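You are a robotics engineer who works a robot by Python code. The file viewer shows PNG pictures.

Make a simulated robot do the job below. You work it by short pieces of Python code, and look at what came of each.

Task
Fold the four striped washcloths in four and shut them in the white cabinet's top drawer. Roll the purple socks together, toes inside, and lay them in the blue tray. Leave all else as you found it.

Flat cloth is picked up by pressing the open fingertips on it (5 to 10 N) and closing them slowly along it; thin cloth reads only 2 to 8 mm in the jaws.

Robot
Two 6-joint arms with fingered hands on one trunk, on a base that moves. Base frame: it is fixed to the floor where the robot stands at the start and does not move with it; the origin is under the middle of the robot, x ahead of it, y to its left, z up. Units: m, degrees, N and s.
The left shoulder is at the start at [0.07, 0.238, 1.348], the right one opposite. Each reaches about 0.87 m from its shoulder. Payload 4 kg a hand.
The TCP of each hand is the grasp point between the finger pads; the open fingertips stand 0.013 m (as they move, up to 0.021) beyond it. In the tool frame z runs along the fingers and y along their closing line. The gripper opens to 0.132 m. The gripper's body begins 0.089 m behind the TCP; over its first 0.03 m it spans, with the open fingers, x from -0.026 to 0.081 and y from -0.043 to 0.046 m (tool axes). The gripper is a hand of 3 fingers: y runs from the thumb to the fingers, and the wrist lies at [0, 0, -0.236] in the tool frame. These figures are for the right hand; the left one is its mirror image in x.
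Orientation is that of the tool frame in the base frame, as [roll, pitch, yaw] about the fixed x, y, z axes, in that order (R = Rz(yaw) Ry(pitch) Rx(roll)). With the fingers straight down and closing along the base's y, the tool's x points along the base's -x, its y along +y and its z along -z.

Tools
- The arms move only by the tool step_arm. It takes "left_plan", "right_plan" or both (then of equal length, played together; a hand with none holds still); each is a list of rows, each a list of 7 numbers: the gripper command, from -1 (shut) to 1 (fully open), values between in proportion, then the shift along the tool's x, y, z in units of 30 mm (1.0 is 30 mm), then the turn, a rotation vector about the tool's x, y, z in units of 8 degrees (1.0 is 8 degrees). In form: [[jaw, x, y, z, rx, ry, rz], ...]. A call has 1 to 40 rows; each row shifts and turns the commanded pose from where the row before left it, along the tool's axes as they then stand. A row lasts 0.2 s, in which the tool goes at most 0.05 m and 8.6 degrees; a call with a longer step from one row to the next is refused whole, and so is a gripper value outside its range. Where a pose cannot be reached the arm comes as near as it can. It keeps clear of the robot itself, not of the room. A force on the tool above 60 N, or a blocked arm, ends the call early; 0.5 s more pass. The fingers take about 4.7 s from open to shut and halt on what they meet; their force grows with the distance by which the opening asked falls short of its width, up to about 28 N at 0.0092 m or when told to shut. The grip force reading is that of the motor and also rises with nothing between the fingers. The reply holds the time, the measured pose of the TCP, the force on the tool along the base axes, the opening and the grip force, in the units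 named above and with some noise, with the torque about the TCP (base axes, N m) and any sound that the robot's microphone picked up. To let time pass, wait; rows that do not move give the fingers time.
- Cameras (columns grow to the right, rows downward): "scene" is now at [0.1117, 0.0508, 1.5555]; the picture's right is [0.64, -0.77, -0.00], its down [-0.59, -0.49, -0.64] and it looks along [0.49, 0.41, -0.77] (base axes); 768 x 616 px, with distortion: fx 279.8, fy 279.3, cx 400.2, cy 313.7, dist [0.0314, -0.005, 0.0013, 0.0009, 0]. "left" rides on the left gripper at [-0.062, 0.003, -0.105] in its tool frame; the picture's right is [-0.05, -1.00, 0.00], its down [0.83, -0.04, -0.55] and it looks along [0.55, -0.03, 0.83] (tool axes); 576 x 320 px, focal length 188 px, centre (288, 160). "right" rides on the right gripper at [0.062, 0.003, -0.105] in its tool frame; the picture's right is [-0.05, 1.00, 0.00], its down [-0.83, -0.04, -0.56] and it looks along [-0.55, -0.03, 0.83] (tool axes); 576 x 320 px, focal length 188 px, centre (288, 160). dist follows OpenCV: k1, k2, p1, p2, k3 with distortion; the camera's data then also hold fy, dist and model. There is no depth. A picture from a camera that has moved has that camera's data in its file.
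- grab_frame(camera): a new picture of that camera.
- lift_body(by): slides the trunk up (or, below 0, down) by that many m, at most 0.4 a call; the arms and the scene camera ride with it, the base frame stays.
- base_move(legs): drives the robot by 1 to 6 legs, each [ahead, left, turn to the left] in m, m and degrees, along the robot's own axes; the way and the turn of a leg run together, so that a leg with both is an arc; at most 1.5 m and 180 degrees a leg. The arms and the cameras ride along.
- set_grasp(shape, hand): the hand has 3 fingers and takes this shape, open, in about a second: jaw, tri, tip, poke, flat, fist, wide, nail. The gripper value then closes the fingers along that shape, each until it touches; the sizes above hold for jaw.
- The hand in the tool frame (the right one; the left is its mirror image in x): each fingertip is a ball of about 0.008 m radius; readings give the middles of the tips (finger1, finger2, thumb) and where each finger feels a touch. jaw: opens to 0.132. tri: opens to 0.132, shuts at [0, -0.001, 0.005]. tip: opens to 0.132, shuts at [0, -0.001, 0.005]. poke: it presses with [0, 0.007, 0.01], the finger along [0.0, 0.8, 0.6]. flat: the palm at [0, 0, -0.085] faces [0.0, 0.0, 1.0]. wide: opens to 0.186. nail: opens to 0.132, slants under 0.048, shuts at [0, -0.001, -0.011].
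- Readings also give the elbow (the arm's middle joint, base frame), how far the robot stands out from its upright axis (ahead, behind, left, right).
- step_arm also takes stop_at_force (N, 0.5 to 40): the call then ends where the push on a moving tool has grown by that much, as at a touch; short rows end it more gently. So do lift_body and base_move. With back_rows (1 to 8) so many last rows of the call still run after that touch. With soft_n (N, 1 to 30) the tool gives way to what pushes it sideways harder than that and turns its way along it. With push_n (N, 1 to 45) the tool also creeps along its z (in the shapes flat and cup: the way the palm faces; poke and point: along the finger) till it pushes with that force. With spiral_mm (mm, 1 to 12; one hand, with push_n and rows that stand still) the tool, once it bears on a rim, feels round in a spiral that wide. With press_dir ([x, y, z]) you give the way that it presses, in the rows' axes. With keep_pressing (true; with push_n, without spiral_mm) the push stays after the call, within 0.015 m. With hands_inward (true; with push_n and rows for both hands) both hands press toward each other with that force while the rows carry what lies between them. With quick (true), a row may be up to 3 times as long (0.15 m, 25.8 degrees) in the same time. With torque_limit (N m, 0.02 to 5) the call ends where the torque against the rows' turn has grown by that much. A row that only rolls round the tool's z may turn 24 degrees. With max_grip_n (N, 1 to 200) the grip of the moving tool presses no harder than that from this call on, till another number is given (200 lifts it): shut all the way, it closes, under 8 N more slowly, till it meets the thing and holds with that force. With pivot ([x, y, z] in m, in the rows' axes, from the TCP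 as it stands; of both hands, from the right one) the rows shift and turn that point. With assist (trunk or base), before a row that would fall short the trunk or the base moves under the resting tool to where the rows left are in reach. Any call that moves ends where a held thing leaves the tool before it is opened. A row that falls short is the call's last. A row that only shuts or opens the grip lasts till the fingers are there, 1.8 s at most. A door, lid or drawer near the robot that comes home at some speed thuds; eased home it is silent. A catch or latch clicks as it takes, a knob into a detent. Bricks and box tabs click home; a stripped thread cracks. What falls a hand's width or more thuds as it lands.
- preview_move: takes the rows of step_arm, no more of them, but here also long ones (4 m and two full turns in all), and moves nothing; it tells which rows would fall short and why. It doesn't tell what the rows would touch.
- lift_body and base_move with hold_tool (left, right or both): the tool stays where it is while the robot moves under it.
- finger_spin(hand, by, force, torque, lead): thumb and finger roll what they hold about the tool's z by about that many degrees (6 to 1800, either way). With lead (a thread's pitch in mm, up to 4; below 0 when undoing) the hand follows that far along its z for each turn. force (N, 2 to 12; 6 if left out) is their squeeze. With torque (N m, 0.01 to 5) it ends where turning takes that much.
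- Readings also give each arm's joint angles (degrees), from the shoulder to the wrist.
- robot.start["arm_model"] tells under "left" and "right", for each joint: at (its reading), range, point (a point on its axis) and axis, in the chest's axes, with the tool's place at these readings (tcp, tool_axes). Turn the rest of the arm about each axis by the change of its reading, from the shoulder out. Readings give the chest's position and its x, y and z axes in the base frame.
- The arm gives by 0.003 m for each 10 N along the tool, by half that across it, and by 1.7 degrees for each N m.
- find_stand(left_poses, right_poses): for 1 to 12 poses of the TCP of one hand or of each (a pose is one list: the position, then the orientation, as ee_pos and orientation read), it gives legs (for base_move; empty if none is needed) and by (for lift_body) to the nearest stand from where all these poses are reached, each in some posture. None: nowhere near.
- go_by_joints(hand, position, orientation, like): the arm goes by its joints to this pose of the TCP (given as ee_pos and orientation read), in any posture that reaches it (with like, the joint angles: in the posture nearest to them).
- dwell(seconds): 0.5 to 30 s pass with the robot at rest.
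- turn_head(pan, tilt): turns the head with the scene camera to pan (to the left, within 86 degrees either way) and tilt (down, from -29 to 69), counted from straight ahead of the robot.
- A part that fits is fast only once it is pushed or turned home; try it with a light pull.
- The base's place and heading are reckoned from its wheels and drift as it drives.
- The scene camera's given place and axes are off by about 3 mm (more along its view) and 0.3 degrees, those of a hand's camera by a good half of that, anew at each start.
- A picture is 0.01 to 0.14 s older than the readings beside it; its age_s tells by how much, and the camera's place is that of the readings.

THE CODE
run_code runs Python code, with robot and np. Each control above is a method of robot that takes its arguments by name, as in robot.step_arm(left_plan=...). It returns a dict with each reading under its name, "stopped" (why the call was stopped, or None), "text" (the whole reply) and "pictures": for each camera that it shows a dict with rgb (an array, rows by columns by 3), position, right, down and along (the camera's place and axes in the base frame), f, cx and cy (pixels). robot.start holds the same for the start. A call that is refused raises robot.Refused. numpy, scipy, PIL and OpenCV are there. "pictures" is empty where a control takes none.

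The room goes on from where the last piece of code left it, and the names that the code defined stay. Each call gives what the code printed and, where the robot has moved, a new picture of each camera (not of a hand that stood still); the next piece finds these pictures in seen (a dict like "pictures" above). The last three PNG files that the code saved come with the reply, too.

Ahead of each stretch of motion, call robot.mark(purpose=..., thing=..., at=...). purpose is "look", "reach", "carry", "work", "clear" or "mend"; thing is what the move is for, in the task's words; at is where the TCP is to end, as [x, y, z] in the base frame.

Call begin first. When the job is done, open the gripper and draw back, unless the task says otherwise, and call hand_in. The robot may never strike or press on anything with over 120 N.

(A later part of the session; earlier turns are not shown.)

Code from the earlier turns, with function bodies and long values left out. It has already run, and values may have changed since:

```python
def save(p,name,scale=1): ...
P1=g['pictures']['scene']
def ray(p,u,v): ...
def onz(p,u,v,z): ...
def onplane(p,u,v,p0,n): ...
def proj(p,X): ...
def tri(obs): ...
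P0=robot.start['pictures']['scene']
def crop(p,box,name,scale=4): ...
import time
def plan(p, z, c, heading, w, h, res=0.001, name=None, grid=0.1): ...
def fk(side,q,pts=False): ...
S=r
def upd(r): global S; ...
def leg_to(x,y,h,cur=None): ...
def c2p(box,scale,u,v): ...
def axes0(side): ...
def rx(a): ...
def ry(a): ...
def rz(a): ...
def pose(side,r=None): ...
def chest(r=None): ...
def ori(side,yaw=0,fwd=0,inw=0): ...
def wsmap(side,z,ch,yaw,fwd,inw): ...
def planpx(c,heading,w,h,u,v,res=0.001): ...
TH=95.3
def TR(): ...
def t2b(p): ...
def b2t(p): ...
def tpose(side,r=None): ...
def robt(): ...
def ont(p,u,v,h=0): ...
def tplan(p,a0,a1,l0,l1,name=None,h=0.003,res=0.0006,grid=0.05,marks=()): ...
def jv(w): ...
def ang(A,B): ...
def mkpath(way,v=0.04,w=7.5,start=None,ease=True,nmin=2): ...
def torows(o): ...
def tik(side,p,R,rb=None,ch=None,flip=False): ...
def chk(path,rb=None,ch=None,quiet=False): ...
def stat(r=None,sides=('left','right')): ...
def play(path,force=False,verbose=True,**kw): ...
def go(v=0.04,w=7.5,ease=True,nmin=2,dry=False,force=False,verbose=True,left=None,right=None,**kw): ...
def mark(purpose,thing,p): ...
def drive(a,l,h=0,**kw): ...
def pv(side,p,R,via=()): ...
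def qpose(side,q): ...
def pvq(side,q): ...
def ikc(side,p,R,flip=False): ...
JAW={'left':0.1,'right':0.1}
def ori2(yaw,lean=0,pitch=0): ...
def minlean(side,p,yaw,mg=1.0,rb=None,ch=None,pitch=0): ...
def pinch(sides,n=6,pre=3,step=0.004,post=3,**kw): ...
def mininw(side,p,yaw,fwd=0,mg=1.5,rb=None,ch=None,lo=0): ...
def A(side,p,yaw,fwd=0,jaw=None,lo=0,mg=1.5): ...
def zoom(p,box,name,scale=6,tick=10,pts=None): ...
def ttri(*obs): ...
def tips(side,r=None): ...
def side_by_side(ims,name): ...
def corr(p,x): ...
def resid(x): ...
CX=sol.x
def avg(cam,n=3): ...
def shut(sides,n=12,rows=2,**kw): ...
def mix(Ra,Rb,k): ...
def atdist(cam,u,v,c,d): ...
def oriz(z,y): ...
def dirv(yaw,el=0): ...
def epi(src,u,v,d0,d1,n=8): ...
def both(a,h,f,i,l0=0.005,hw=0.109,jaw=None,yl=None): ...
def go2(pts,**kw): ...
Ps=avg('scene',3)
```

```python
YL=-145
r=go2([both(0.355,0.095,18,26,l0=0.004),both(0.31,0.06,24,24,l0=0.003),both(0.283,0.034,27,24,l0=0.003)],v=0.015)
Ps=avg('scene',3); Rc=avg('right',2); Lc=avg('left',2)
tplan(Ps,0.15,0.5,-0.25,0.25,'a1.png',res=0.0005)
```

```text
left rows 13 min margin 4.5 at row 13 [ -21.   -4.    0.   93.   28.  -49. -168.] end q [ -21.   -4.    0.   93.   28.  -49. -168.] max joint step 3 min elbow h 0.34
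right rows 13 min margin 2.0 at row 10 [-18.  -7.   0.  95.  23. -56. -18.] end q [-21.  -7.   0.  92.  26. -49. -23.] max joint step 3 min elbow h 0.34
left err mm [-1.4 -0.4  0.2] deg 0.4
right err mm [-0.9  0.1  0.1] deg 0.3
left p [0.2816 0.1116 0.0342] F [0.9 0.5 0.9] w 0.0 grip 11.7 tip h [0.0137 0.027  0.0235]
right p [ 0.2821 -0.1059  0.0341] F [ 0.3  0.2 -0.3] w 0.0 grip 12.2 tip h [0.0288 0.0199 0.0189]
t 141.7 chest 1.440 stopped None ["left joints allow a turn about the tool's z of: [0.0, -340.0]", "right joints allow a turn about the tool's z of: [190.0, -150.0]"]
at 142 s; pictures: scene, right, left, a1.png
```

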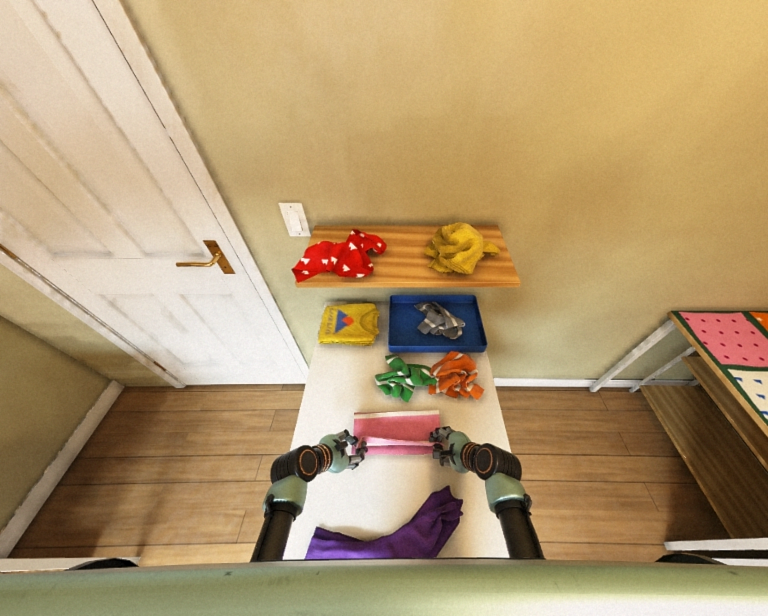

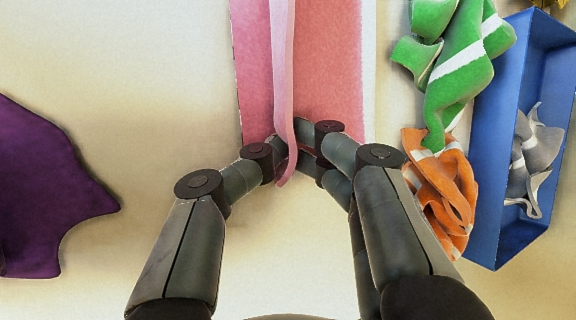

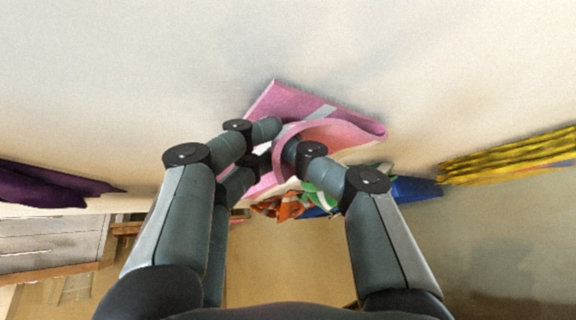

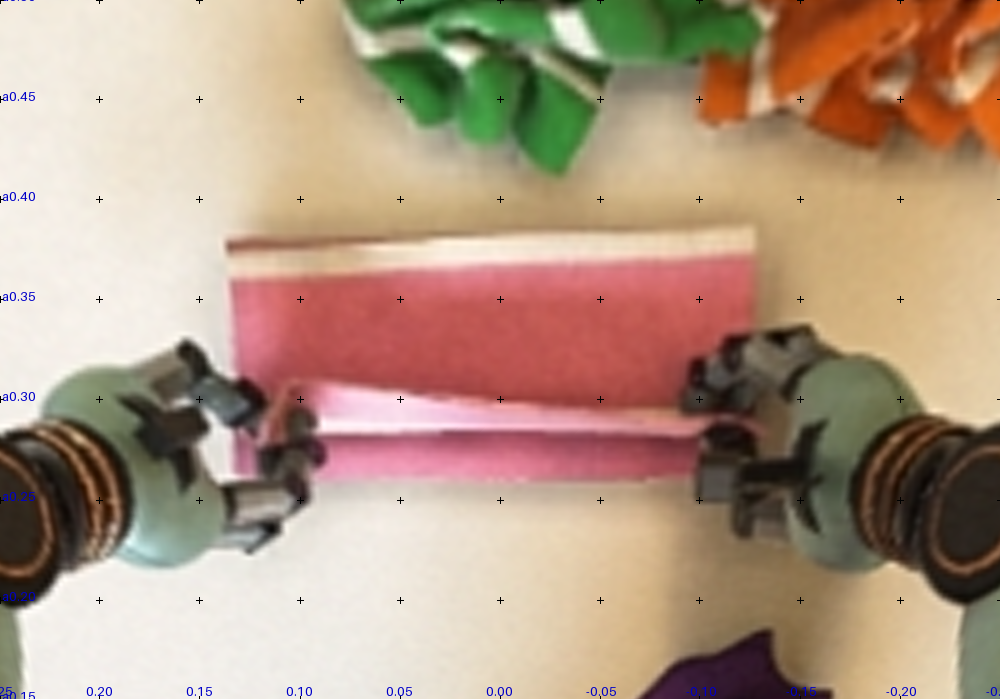

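```python
mark('clear','pink striped washcloth',(0.22,0.19,0.12))
r=go2([both(0.282,0.037,27,24,l0=0.003,jaw=0.018),both(0.255,0.037,27,24,l0=0.003,hw=0.112,jaw=0.022),both(0.225,0.05,24,22,l0=0.003,hw=0.125,jaw=0.03),both(0.21,0.12,15,15,l0=0.003,hw=0.2,jaw=0.05,yl=-120)],v=[0.01,0.012,0.015,0.035])
Ps=avg('scene',3); Rc=avg('right',2); Lc=avg('left',2)
tplan(Ps,0.15,0.5,-0.25,0.25,'a1.png',res=0.0005,h=0.008)
```

```text
left rows 14 min margin 3.6 at row 6 [ -26.   -4.    0.   96.   29.  -49. -168.] end q [ -33.   10.    0.  121.   23.  -72. -119.] max joint step 10 min elbow h 0.35
right rows 14 min margin 2.2 at row 3 [-22.  -7.   0.  93.  26. -50. -23.] end q [-32.   5.   0. 121.  19. -74.  -2.] max joint step 5 min elbow h 0.36
left err mm [ 0.4  0.1 -0.9] deg 0.2
right err mm [ 0.2 -0.7  0.2] deg 0.3
left p [0.2104 0.2031 0.1191] F [0.3 0.9 1. ] w 0.0493 grip 0.0 tip h [0.1057 0.1129 0.1048]
right p [ 0.2102 -0.1977  0.1202] F [ 0.1 -0.1 -0.1] w 0.0493 grip 0.1 tip h [0.1185 0.1136 0.1   ]
t 145.5 chest 1.440 stopped None ["left joints allow a turn about the tool's z of: [50.0, -290.0]", "right joints allow a turn about the tool's z of: [170.0, -170.0]"]
at 146 s; pictures: scene, right, left, a1.png
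```

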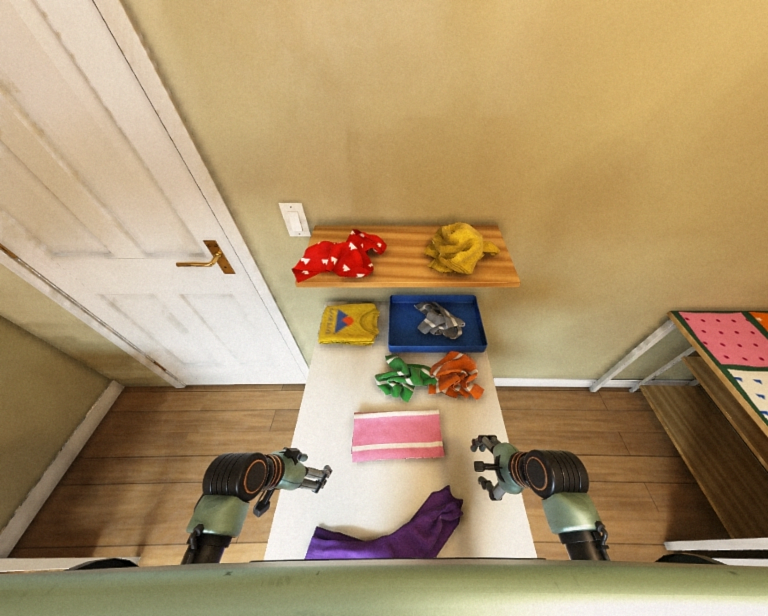

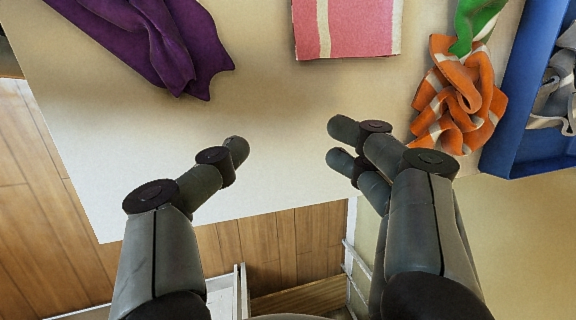

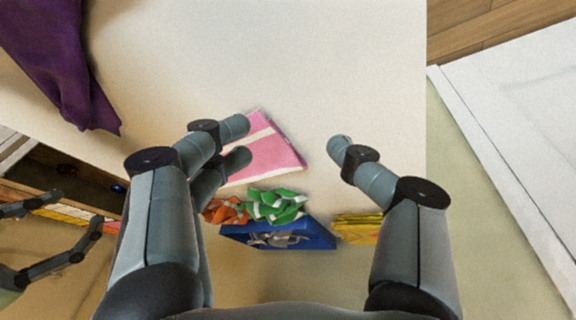

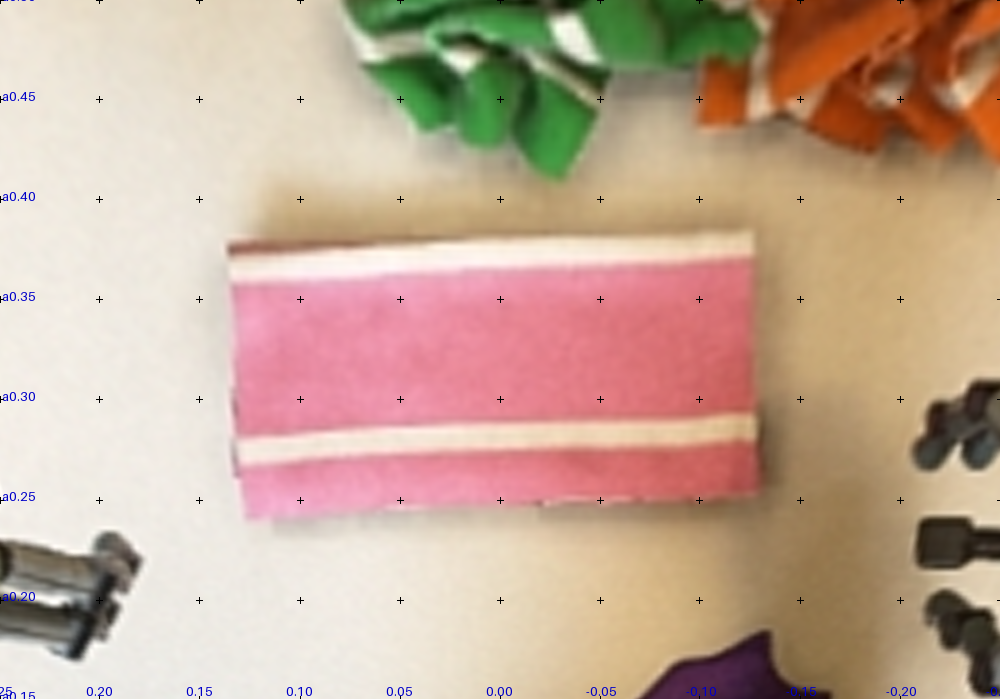

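```python
mark('look','white cabinet top drawer',tpose('right')[0])
upd(robot.turn_head(pan=-65,tilt=42))
PD=avg('scene',3); save(PD,'a1.png',1.6)
zoom(P0,(300,230,470,420),'a2.png',5,tick=20)
```

```text
at 147 s; pictures: scene, a1.png, a2.png
```

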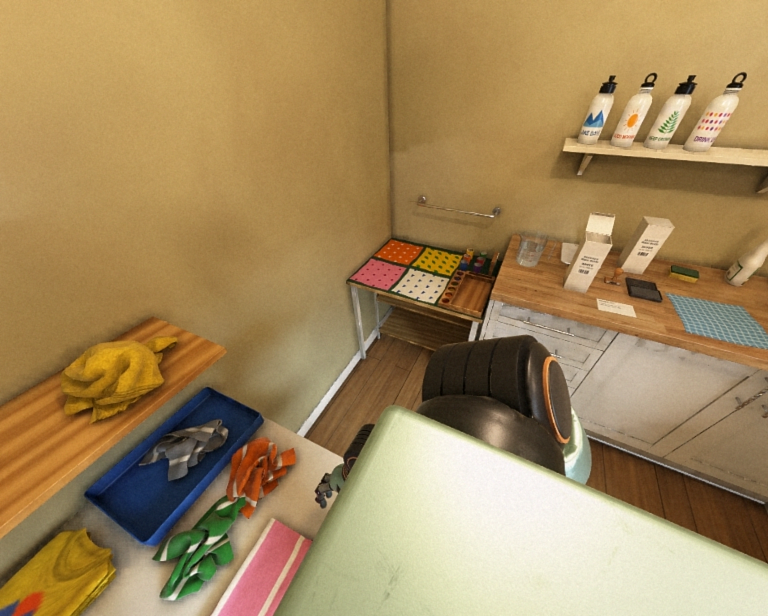

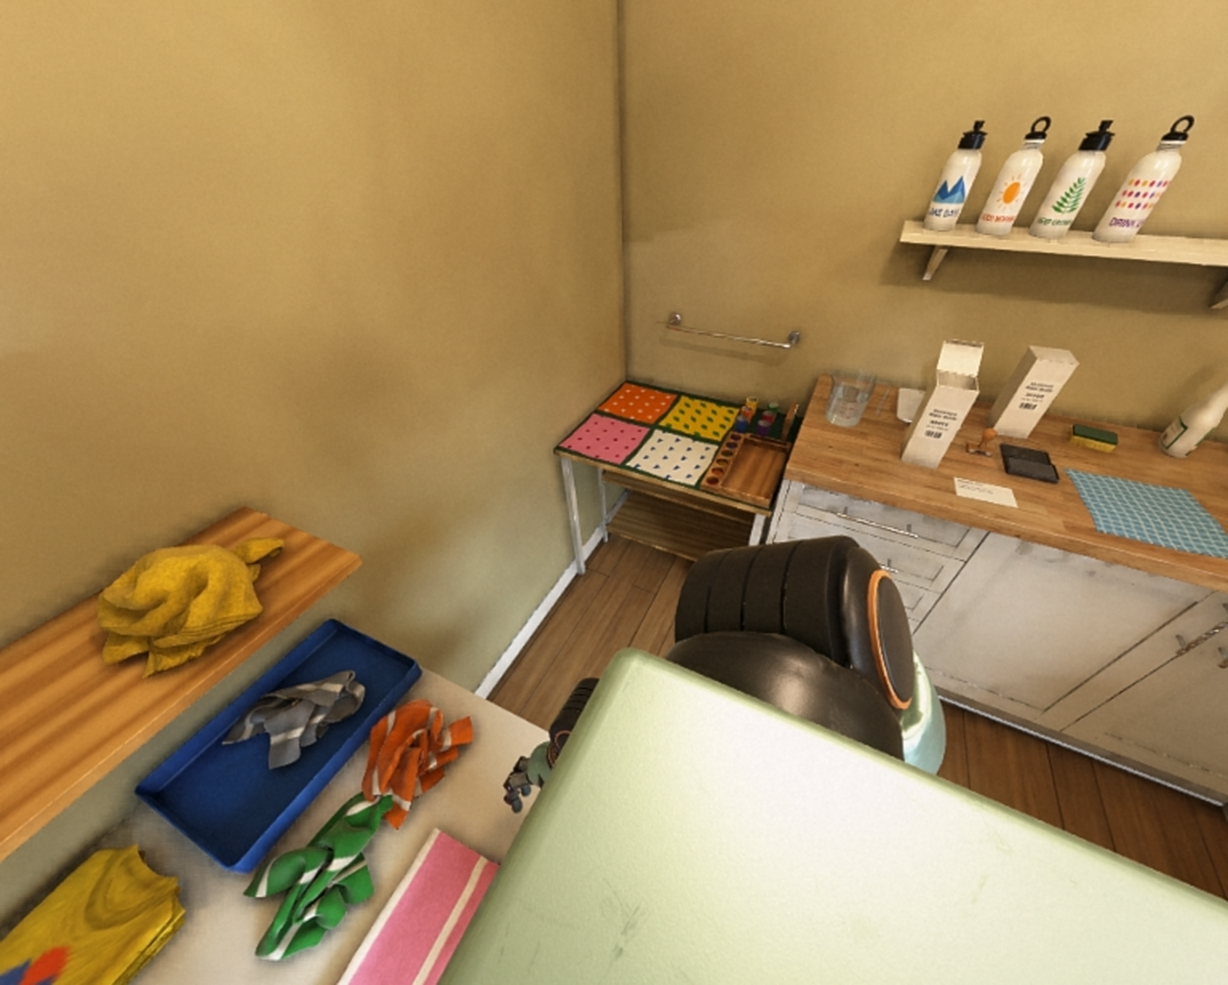

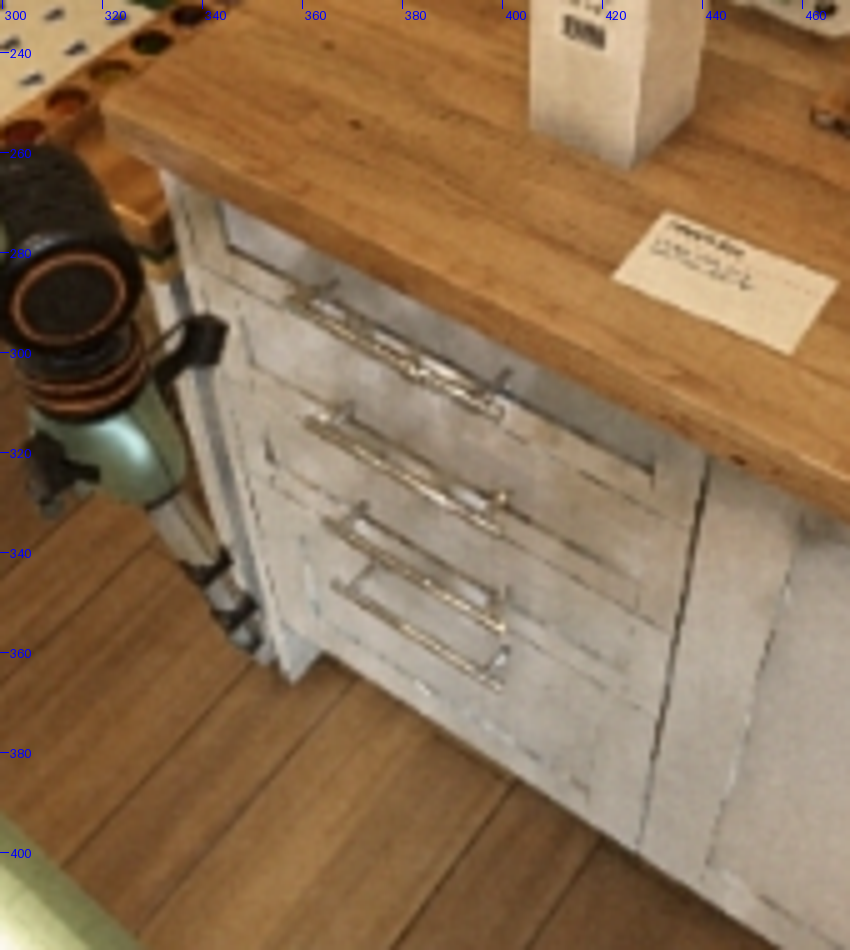

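```python
P0c=corr(P0,CX); P1c=corr(P1,CX)
zoom(PD,(480,280,640,380),'a1.png',8,tick=10)
print('counter corner',ttri((P0c,320,251),(PD,490,296)))
print('handle L',ttri((P0c,357,289.5),(PD,519.5,319.5)),'R',ttri((P0c,400,313),(PD,575,335)))
print('drawer R top',ttri((P0c,441,320),(PD,618,333)))
print('card',ttri((P0c,422,285),(PD,598,308)))
```

```text
counter corner (array([ 0.0492, -1.15  ,  0.1108]), array([2.2, 1.8]))
handle L (array([-0.1052, -1.1609,  0.0016]), array([1. , 0.9])) R (array([-0.323 , -1.138 ,  0.0221]), array([0.2, 0.2]))
drawer R top (array([-0.4644, -1.1704,  0.0577]), array([1.9, 1.6]))
card (array([-0.365 , -1.2049,  0.1318]), array([0.9, 0.7]))
at 147 s; pictures: a1.png
```

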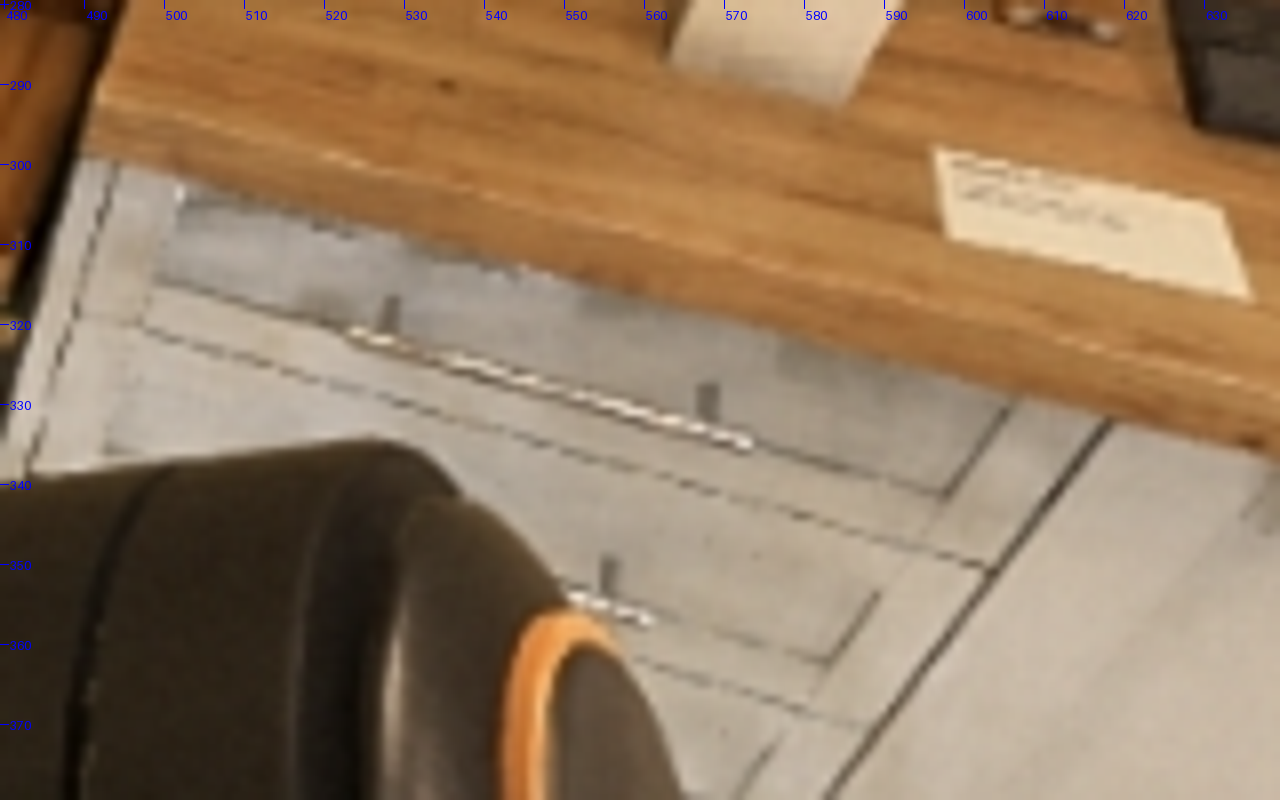

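```python
for a,h in [(-0.25,-19),(-0.27,-18),(-0.285,-18)]:
    for ch in (1.44,1.40,1.36,1.33):
        rb=np.array([a,0,h]); print(a,h,ch,[round(tik('left',(0.313,0,z),ori2(-89),rb,ch)[1],1) for z in (0.012,0.06,0.2)])
def basecorners(rb):
    t=np.linspace(0,2*np.pi,200); r0=0.07
    P=np.stack([np.sign(np.cos(t))*(0.255-r0)+r0*np.cos(t),np.sign(np.sin(t))*(0.222-r0)+r0*np.sin(t)],1)
    return P
def legclear(rb):
    C=rz(np.radians(rb[2]))[:2,:2]; out=[]
    for L in [(0.02,0.273),(0.05,0.273),(0.02,0.30),(0.02,-0.273),(0.05,-0.273),(0.02,-0.30),(0.05,-0.30)]:
        q=np.abs(C.T@(np.array(L)-rb[:2]))-np.array([0.255-0.06,0.222-0.06])
        out.append(np.linalg.norm(np.maximum(q,0))+min(max(q),0)-0.06)
    return min(out)
def arcclear(a,b,n=20):
    lg=leg_to(b[0],b[1],b[2],cur=a); x=np.array(a,float); cs=[]
    for i in range(n):
        hm=np.radians(x[2]+lg[2]/n/2); x=x+np.r_[rz(hm)[:2,:2]@np.array(lg[:2])/n,lg[2]/n]; cs.append(legclear(x))
    return round(min(cs),3)
print(robt(),arcclear(robt(),(-0.26,0.005,-19)),arcclear(robt(),(-0.17,0.005,-3)),arcclear((-0.17,0.005,-3),(-0.26,0.005,-19)))
```

```text
-0.25 -19 1.44 [np.float64(8.1), np.float64(6.0), np.float64(3.6)]
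-0.25 -19 1.4 [np.float64(6.3), np.float64(4.9), np.float64(3.4)]
-0.25 -19 1.36 [np.float64(5.1), np.float64(4.2), np.float64(-2.8)]
-0.25 -19 1.33 [np.float64(4.5), np.float64(3.8), np.float64(-7.3)]
-0.27 -18 1.44 [np.float64(-12.9), np.float64(7.6), np.float64(4.8)]
-0.27 -18 1.4 [np.float64(7.9), np.float64(6.3), np.float64(4.7)]
-0.27 -18 1.36 [np.float64(6.5), np.float64(5.5), np.float64(-0.5)]
-0.27 -18 1.33 [np.float64(5.8), np.float64(5.1), np.float64(-4.9)]
-0.285 -18 1.44 [np.float64(-23.4), np.float64(9.5), np.float64(6.5)]
-0.285 -18 1.4 [np.float64(10.0), np.float64(8.0), np.float64(6.4)]
-0.285 -18 1.36 [np.float64(8.2), np.float64(7.1), np.float64(1.0)]
-0.285 -18 1.33 [np.float64(7.4), np.float64(6.7), np.float64(-3.4)]
[-0.0847 -0.0029 -0.2   ] 0.019 0.046 0.039
at 147 s; pictures: none, as the robot has not moved
```

```python
def drives(pts,**kw):
    cur=S['robot x, y, heading']; legs=[]
    for a,l,h in pts:
        b=t2b([a,l,0]); legs.append(leg_to(b[0],b[1],TH+h,cur)); cur=(b[0],b[1],TH+h)
    r=upd(robot.base_move(legs=legs,**kw)); print('robot at',robt(),r['stopped']); return r
mark('reach','pink striped washcloth',(0.313,0.0,0.05))
upd(robot.turn_head(pan=10,tilt=50))
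drives([(-0.17,0.003,-3),(-0.25,0.003,-18.5)])
Ps=avg('scene',3)
tplan(Ps,-0.05,0.5,-0.35,0.35,'a1.png',res=0.0006,h=0.008)
stat()
```

```text
robot at [ -0.2438   0.002  -18.6   ] None
left p [0.0985 0.1046 0.1188] F [0.7 1.  0.5] w 0.0493 grip 0.0 tip h [0.1054 0.1127 0.1044]
right p [-0.0288 -0.2755  0.1197] F [ 0.1 -0.   0. ] w 0.0493 grip 0.1 tip h [0.1179 0.113  0.0995]
t 151.3 chest 1.440 stopped None []
at 151 s; pictures: scene, right, left, a1.png
```

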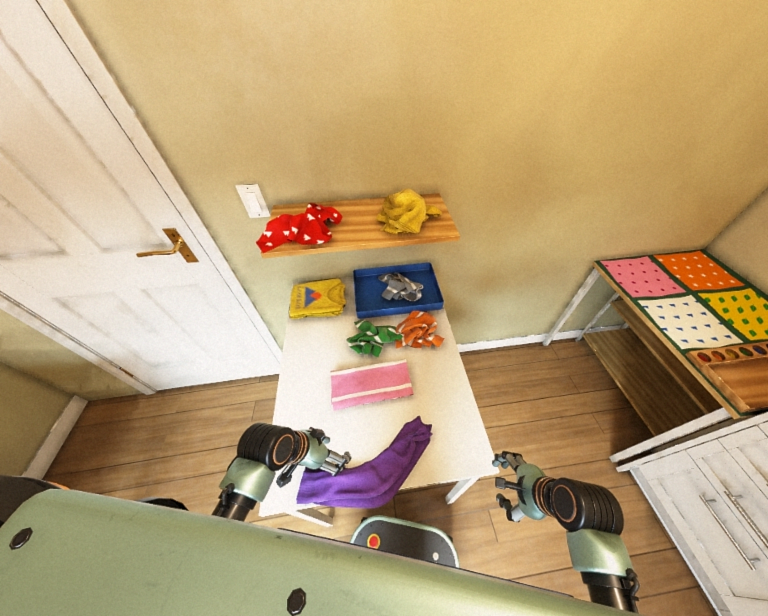

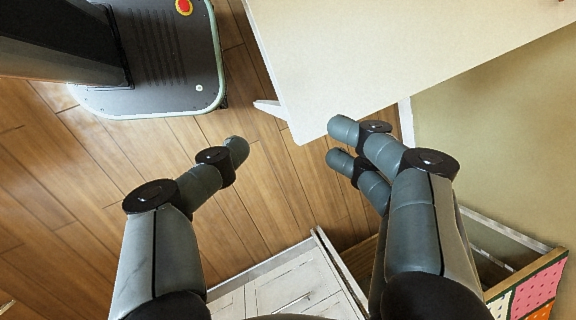

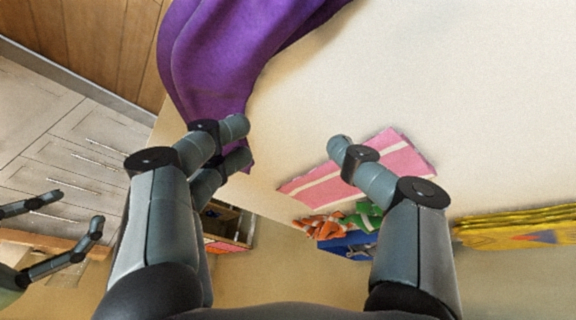

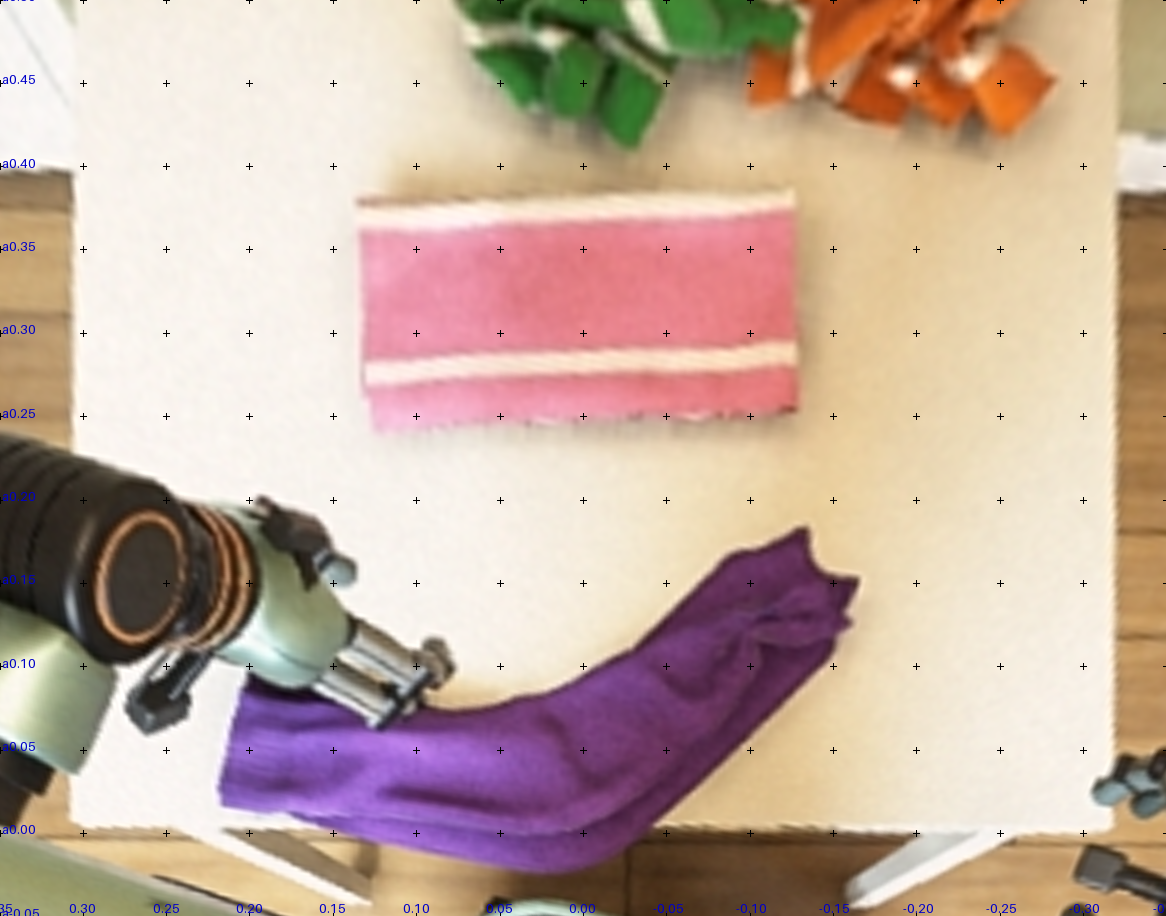

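```python
Rp=ori2(-88.5)
mark('reach','pink striped washcloth',(0.317,0.001,0.018))
r=go(left=[((0.27,0.02,0.08),mix(tpose('left')[1],Rp,0.8),0.055),((0.317,0.001,0.04),Rp,0.055)])
r=go(left=[((0.317,0.001,0.010),Rp,0.055)],v=0.005,ease=False,stop_at_force=3)
def pinch(sides,n=6,pre=2,step=0.006,post=2,grip=14):
    for k in range(4):
        ws={s:S[s+'_width'] for s in sides}; N=max(1,int(np.ceil(max(ws.values())/step)))
        pl={s+'_plan':[[jv(JAW[s]),0,0,0,0,0,0]]*(pre if k==0 else 0)+[[jv(ws[s]*(1-(i+1)/N)),0,0,0,0,0,0] for i in range(N)]+[[-1,0,0,0,0,0,0]]*post for s in sides}
        r=upd(robot.step_arm(**pl,push_n=n,max_grip_n=grip))
        if not (r['stopped'] and 'left the tool' in r['stopped']): break
    for s in sides: JAW[s]=0
    stat(r,sides); return r
t=time.time(); r=pinch(('left',)); print(time.time()-t,r['left_fingertips'])
Ps=avg('scene',2); tplan(Ps,0.15,0.5,-0.25,0.25,'a1.png',res=0.0006,h=0.008)
```

```text
left rows 10 min margin 2.7 at row 8 [ 14.  -7.   0.  71.  -5. -82. -75.] end q [ 27.  -6.   0.  47.  -6. -74. -66.] max joint step 14 min elbow h 0.34
left err mm [-2.4  0.6  2. ] deg 0.1
left p [0.3146 0.0016 0.042 ] F [-0.3  0.7  0.1] w 0.0538 grip 0.0 tip h [0.0293 0.029  0.0291]
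t 154.4 chest 1.440 stopped None ["left joints allow a turn about the tool's z of: [100.0, -230.0]"]
left rows 7 min margin 6.4 at row 1 [ 27.  -6.   0.  46.  -5. -73. -65.] end q [ 33.  -5.   0.  30.  -5. -64. -65.] max joint step 3 min elbow h 0.39
left err mm [-0.8 -0.4 12.4] deg 0.2
left p [0.3162 0.0006 0.0224] F [-0.3  0.9  2.3] w 0.0543 grip 0.1 tip h [0.0097 0.0094 0.0095]
t 156.2 chest 1.440 stopped stopped in row 6 (left hand): the force on the tool changed by as much as was asked; the commanded pose now lies on the row's line, as far along as the tool got ["left joints allow a turn about the tool's z of: [100.0, -230.0]", "stopped in row 6 (left hand): the force on the tool changed by as much as was asked; the commanded pose now lies on the row's line, as far along as the tool got"]
left p [0.3172 0.0002 0.0197] F [0.1 0.1 6.7] w 0.014 grip 13.7 tip h [0.0071 0.0085 0.009 ]
t 160.8 chest 1.441 stopped None ['left_mean force: [-0.24, -0.41, 5.19]', 'right_mean force: [0.12, -0.11, 0.21]', "left joints allow a turn about the tool's z of: [100.0, -230.0]"]
18.40827703475952 [[-0.0117, 0.0116, 0.0046], [0.0123, 0.0125, 0.0033], [0.0, -0.0103, 0.0027]]
at 161 s; pictures: scene, left, a1.png
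```

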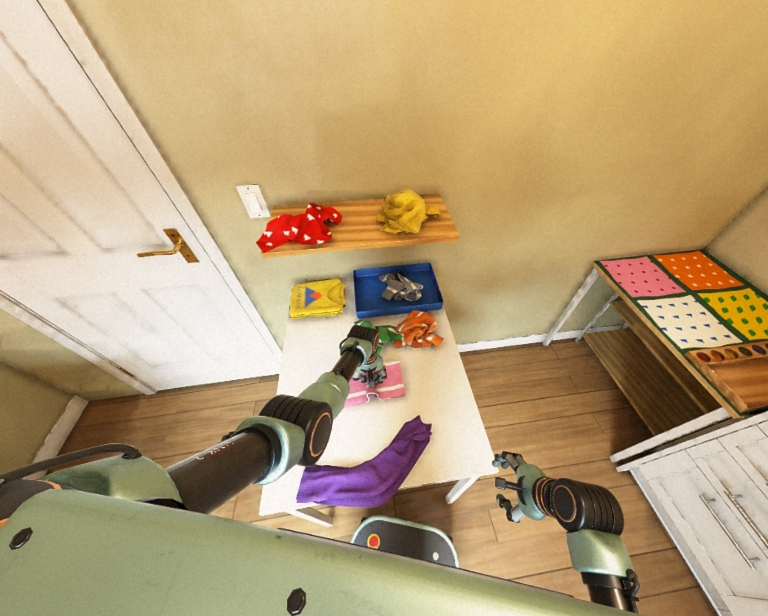

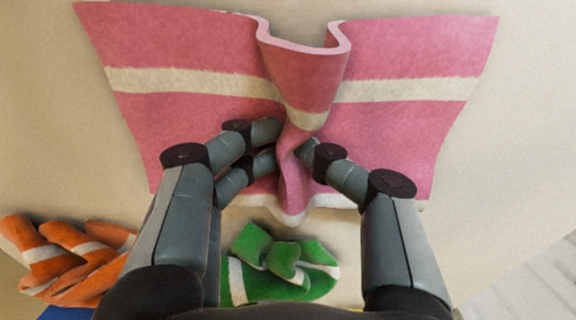

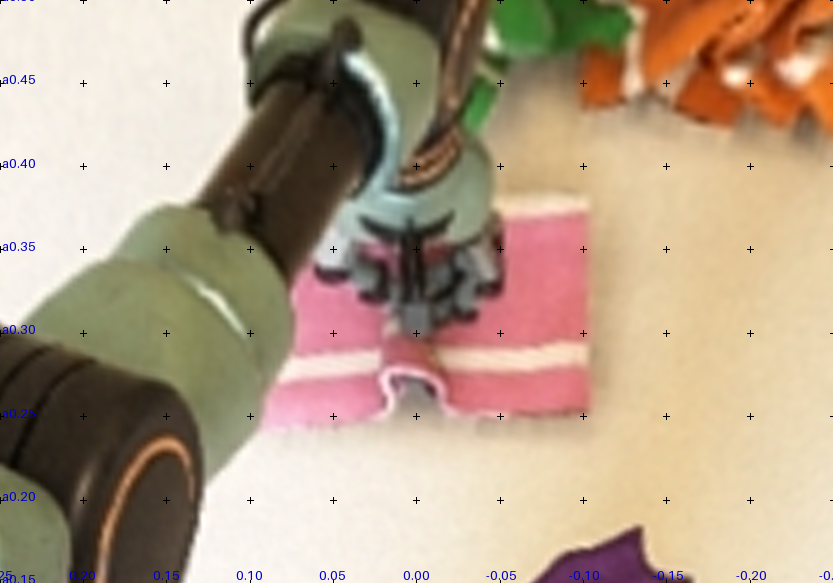

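```python
mark('work','pink striped washcloth',(0.26,0.03,0.19))
r=go(left=[((0.317,0.001,0.07),Rp),((0.31,0.005,0.14),ori2(-90,5,0)),((0.27,0.025,0.195),ori2(-95,15,0))],v=0.02)
Ps=avg('scene',2); Lc=avg('left',2)
side_by_side([zoom(Ps,(310,330,430,440),None,6,tick=20),zoom(Lc,(180,0,400,220),None,3,tick=20)],'a1.png')
```

```text
left rows 12 min margin -4.8 at row 12 [  3. -14.   0. 105. -17. -93. -81.] end q [  3. -14.   0. 105. -17. -93. -81.] max joint step 7 min elbow h 0.35
left rows 12 min margin -4.8 at row 12 [  3. -14.   0. 105. -17. -93. -81.] end q [  3. -14.   0. 105. -17. -93. -81.] max joint step 7 min elbow h 0.35
Traceback (most recent call last):
  File "code68", line 3, in <module>
    r=go(left=[((0.317,0.001,0.07),Rp),((0.31,0.005,0.14),ori2(-90,5,0)),((0.27,0.025,0.195),ori2(-95,15,0))],v=0.02)
  File "code14", line 83, in go
    return play(path,force=force,verbose=verbose,**kw)
  File "code14", line 68, in play
    chk(path); raise RuntimeError('path not feasible')
               ^^^^^^^^^^^^^^^^^^^^^^^^^^^^^^^^^^^^^^^
RuntimeError: path not feasible
at 161 s; pictures: none, as the robot has not moved
```

```python
r=go(left=[((0.317,0.001,0.07),Rp),((0.315,0.01,0.14),ori2(-90,0,0)),((0.29,0.05,0.195),ori2(-100,0,0))],v=0.02)
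Ps=avg('scene',2); Lc=avg('left',2)
side_by_side([zoom(Ps,(300,330,420,440),None,6,tick=20),zoom(Lc,(180,0,400,220),None,3,tick=20)],'a1.png')
```

```text
left rows 12 min margin 4.4 at row 7 [ 22.  -7.   0.  72.  -6. -94. -69.] end q [  16.   -3.    0.   92.   -3. -108.  -81.] max joint step 6 min elbow h 0.36
left err mm [-1.2 -0.8 -1.9] deg 0.3
left p [0.2888 0.0492 0.1931] F [-0.3  0.2  0. ] w 0.0109 grip 13.5 tip h [0.1805 0.1811 0.1817]
t 164.3 chest 1.440 stopped None ["left joints allow a turn about the tool's z of: [90.0, -250.0]"]
at 165 s; pictures: scene, left, a1.png
```

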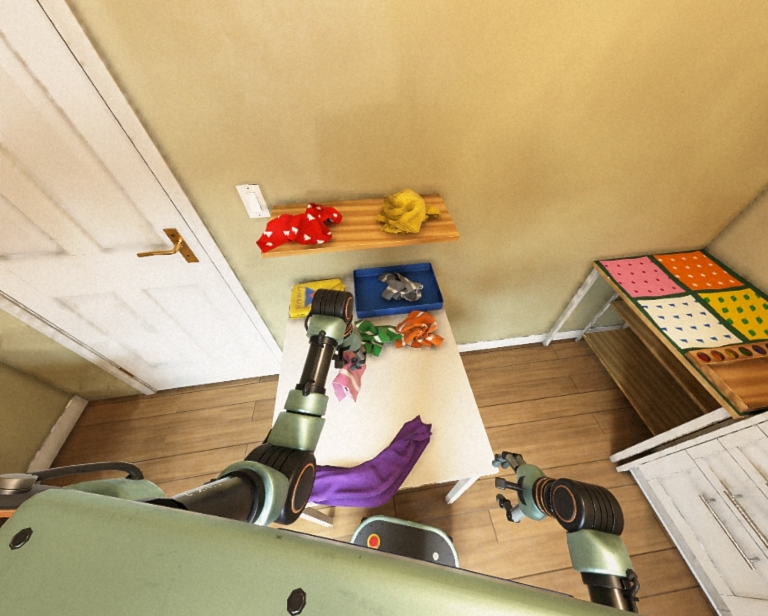

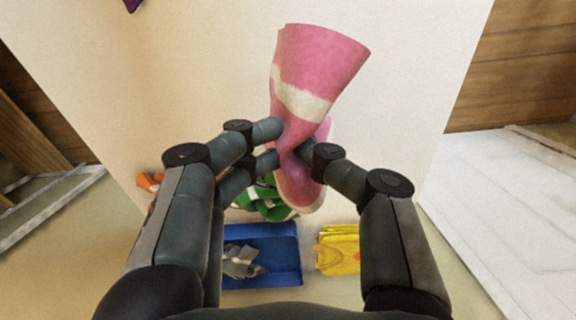

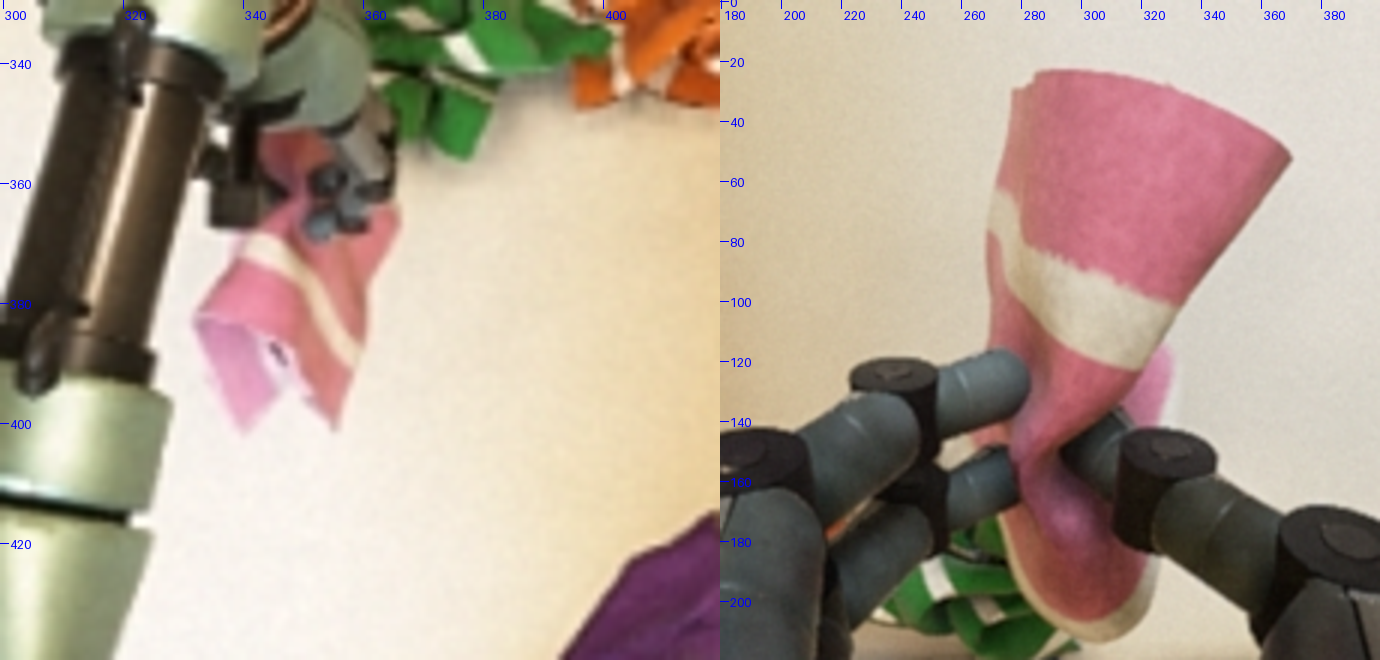

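```python
W1,W2=(-0.33,-0.2,-60),(-0.21,-0.47,-84)
print(arcclear(robt(),W1),arcclear(W1,W2))
assert min(arcclear(robt(),W1),arcclear(W1,W2))>0.03
mark('reach','white cabinet top drawer',(-0.28,-1.1,0.02))
upd(robot.turn_head(pan=0,tilt=48))
drives([W1,W2]); stat()
PD2=avg('scene',3); zoom(PD2,(300,290,540,470),'a1.png',5,tick=20)
```

```text
0.031 0.025
Traceback (most recent call last):
  File "code70", line 4, in <module>
    assert min(arcclear(robt(),W1),arcclear(W1,W2))>0.03
           ^^^^^^^^^^^^^^^^^^^^^^^^^^^^^^^^^^^^^^^^^^^^^
AssertionError
at 165 s; pictures: none, as the robot has not moved
```

```python
W1,W2=(-0.36,-0.2,-62),(-0.22,-0.48,-84)
print(arcclear(robt(),W1),arcclear(W1,W2))
assert min(arcclear(robt(),W1),arcclear(W1,W2))>0.035
mark('reach','white cabinet top drawer',(-0.28,-1.1,0.02))
upd(robot.turn_head(pan=0,tilt=48))
drives([W1,W2]); stat()
PD2=avg('scene',3); zoom(PD2,(300,290,540,470),'a1.png',5,tick=20)
```

```text
0.049 0.035
Traceback (most recent call last):
  File "code71", line 4, in <module>
    assert min(arcclear(robt(),W1),arcclear(W1,W2))>0.035
           ^^^^^^^^^^^^^^^^^^^^^^^^^^^^^^^^^^^^^^^^^^^^^^
AssertionError
at 165 s; pictures: none, as the robot has not moved
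```

```python
W1,W2=(-0.365,-0.21,-64),(-0.232,-0.485,-84)
print(arcclear(robt(),W1),arcclear(W1,W2))
assert min(arcclear(robt(),W1),arcclear(W1,W2))>0.035
mark('reach','white cabinet top drawer',(-0.28,-1.1,0.02))
upd(robot.turn_head(pan=0,tilt=48))
drives([W1,W2]); stat()
PD2=avg('scene',3); zoom(PD2,(300,290,540,470),'a1.png',5,tick=20)
```

```text
0.046 0.048
robot at [ -0.2303  -0.4866 -84.1   ] None
left p [ 0.0342 -0.9554  0.1925] F [ 0.3  0.7 -0.1] w 0.0106 grip 14.4 tip h [0.1813 0.1801 0.1811]
right p [-0.3957 -0.8012  0.1198] F [0.  0.2 0.6] w 0.0493 grip 0.1 tip h [0.118  0.1131 0.0996]
t 171.2 chest 1.440 stopped None []
at 172 s; pictures: scene, right, left, a1.png
```

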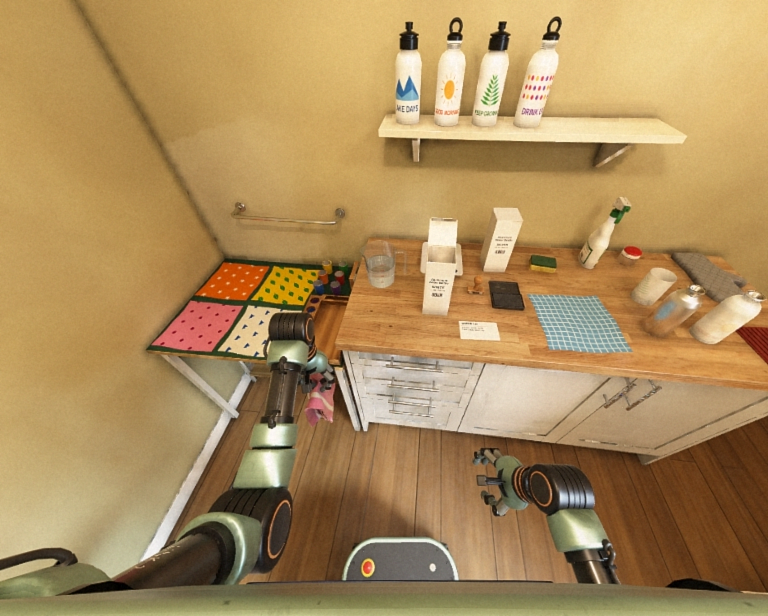

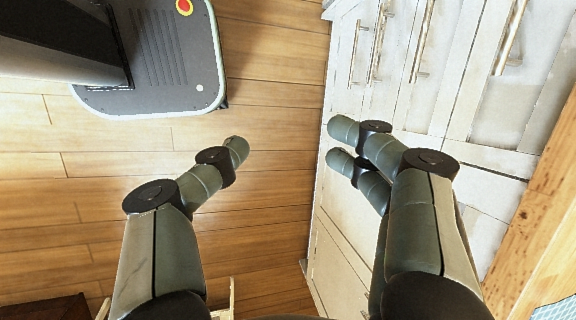

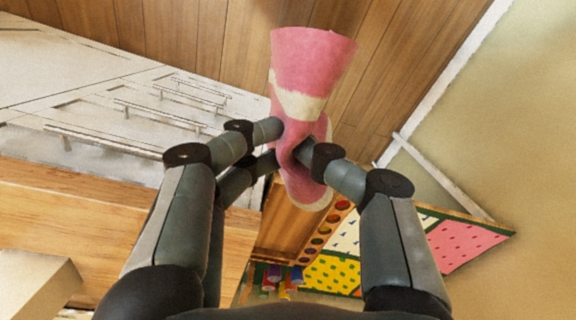

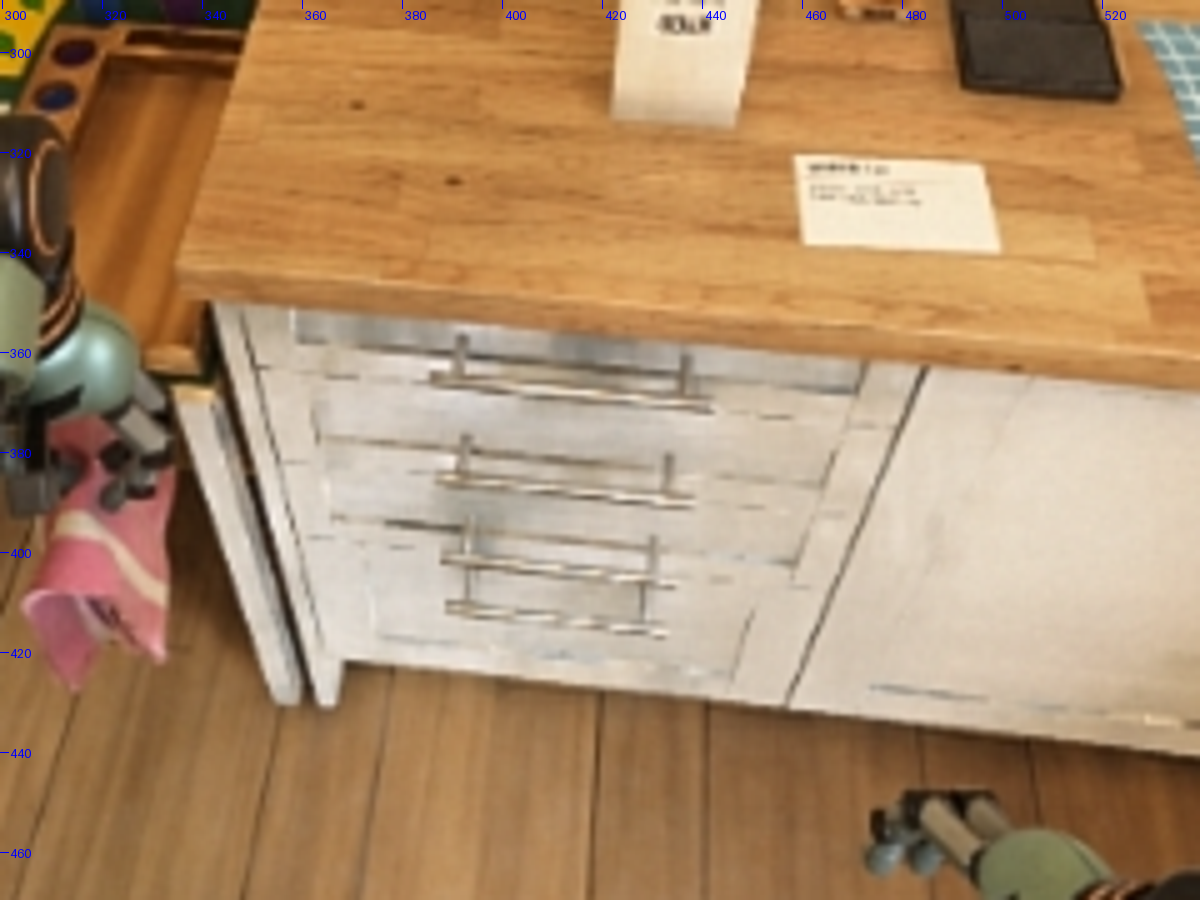

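```python
Rc=avg('right',3); Lc=avg('left',3)
side_by_side([zoom(Rc,(440,0,576,130),None,5,tick=20),zoom(Lc,(20,90,200,200),None,4,tick=20)],'a1.png')
print('bar R end',ttri((PD2,442,371.3),(Rc,496,74),(Lc,44,127)))
print('bar R end',ttri((PD2,442,371.3),(Rc,496,74)))
print('post R base',ttri((PD2,437,360),(Rc,520,61)))
```

```text
bar R end (array([-0.3123, -1.1314,  0.0217]), array([0.1, 0.8, 0.7]))
bar R end (array([-0.3125, -1.1303,  0.0232]), array([0., 0.]))
post R base (array([-0.2929, -1.1736,  0.0222]), array([0.6, 1.4]))
at 172 s; pictures: a1.png
```

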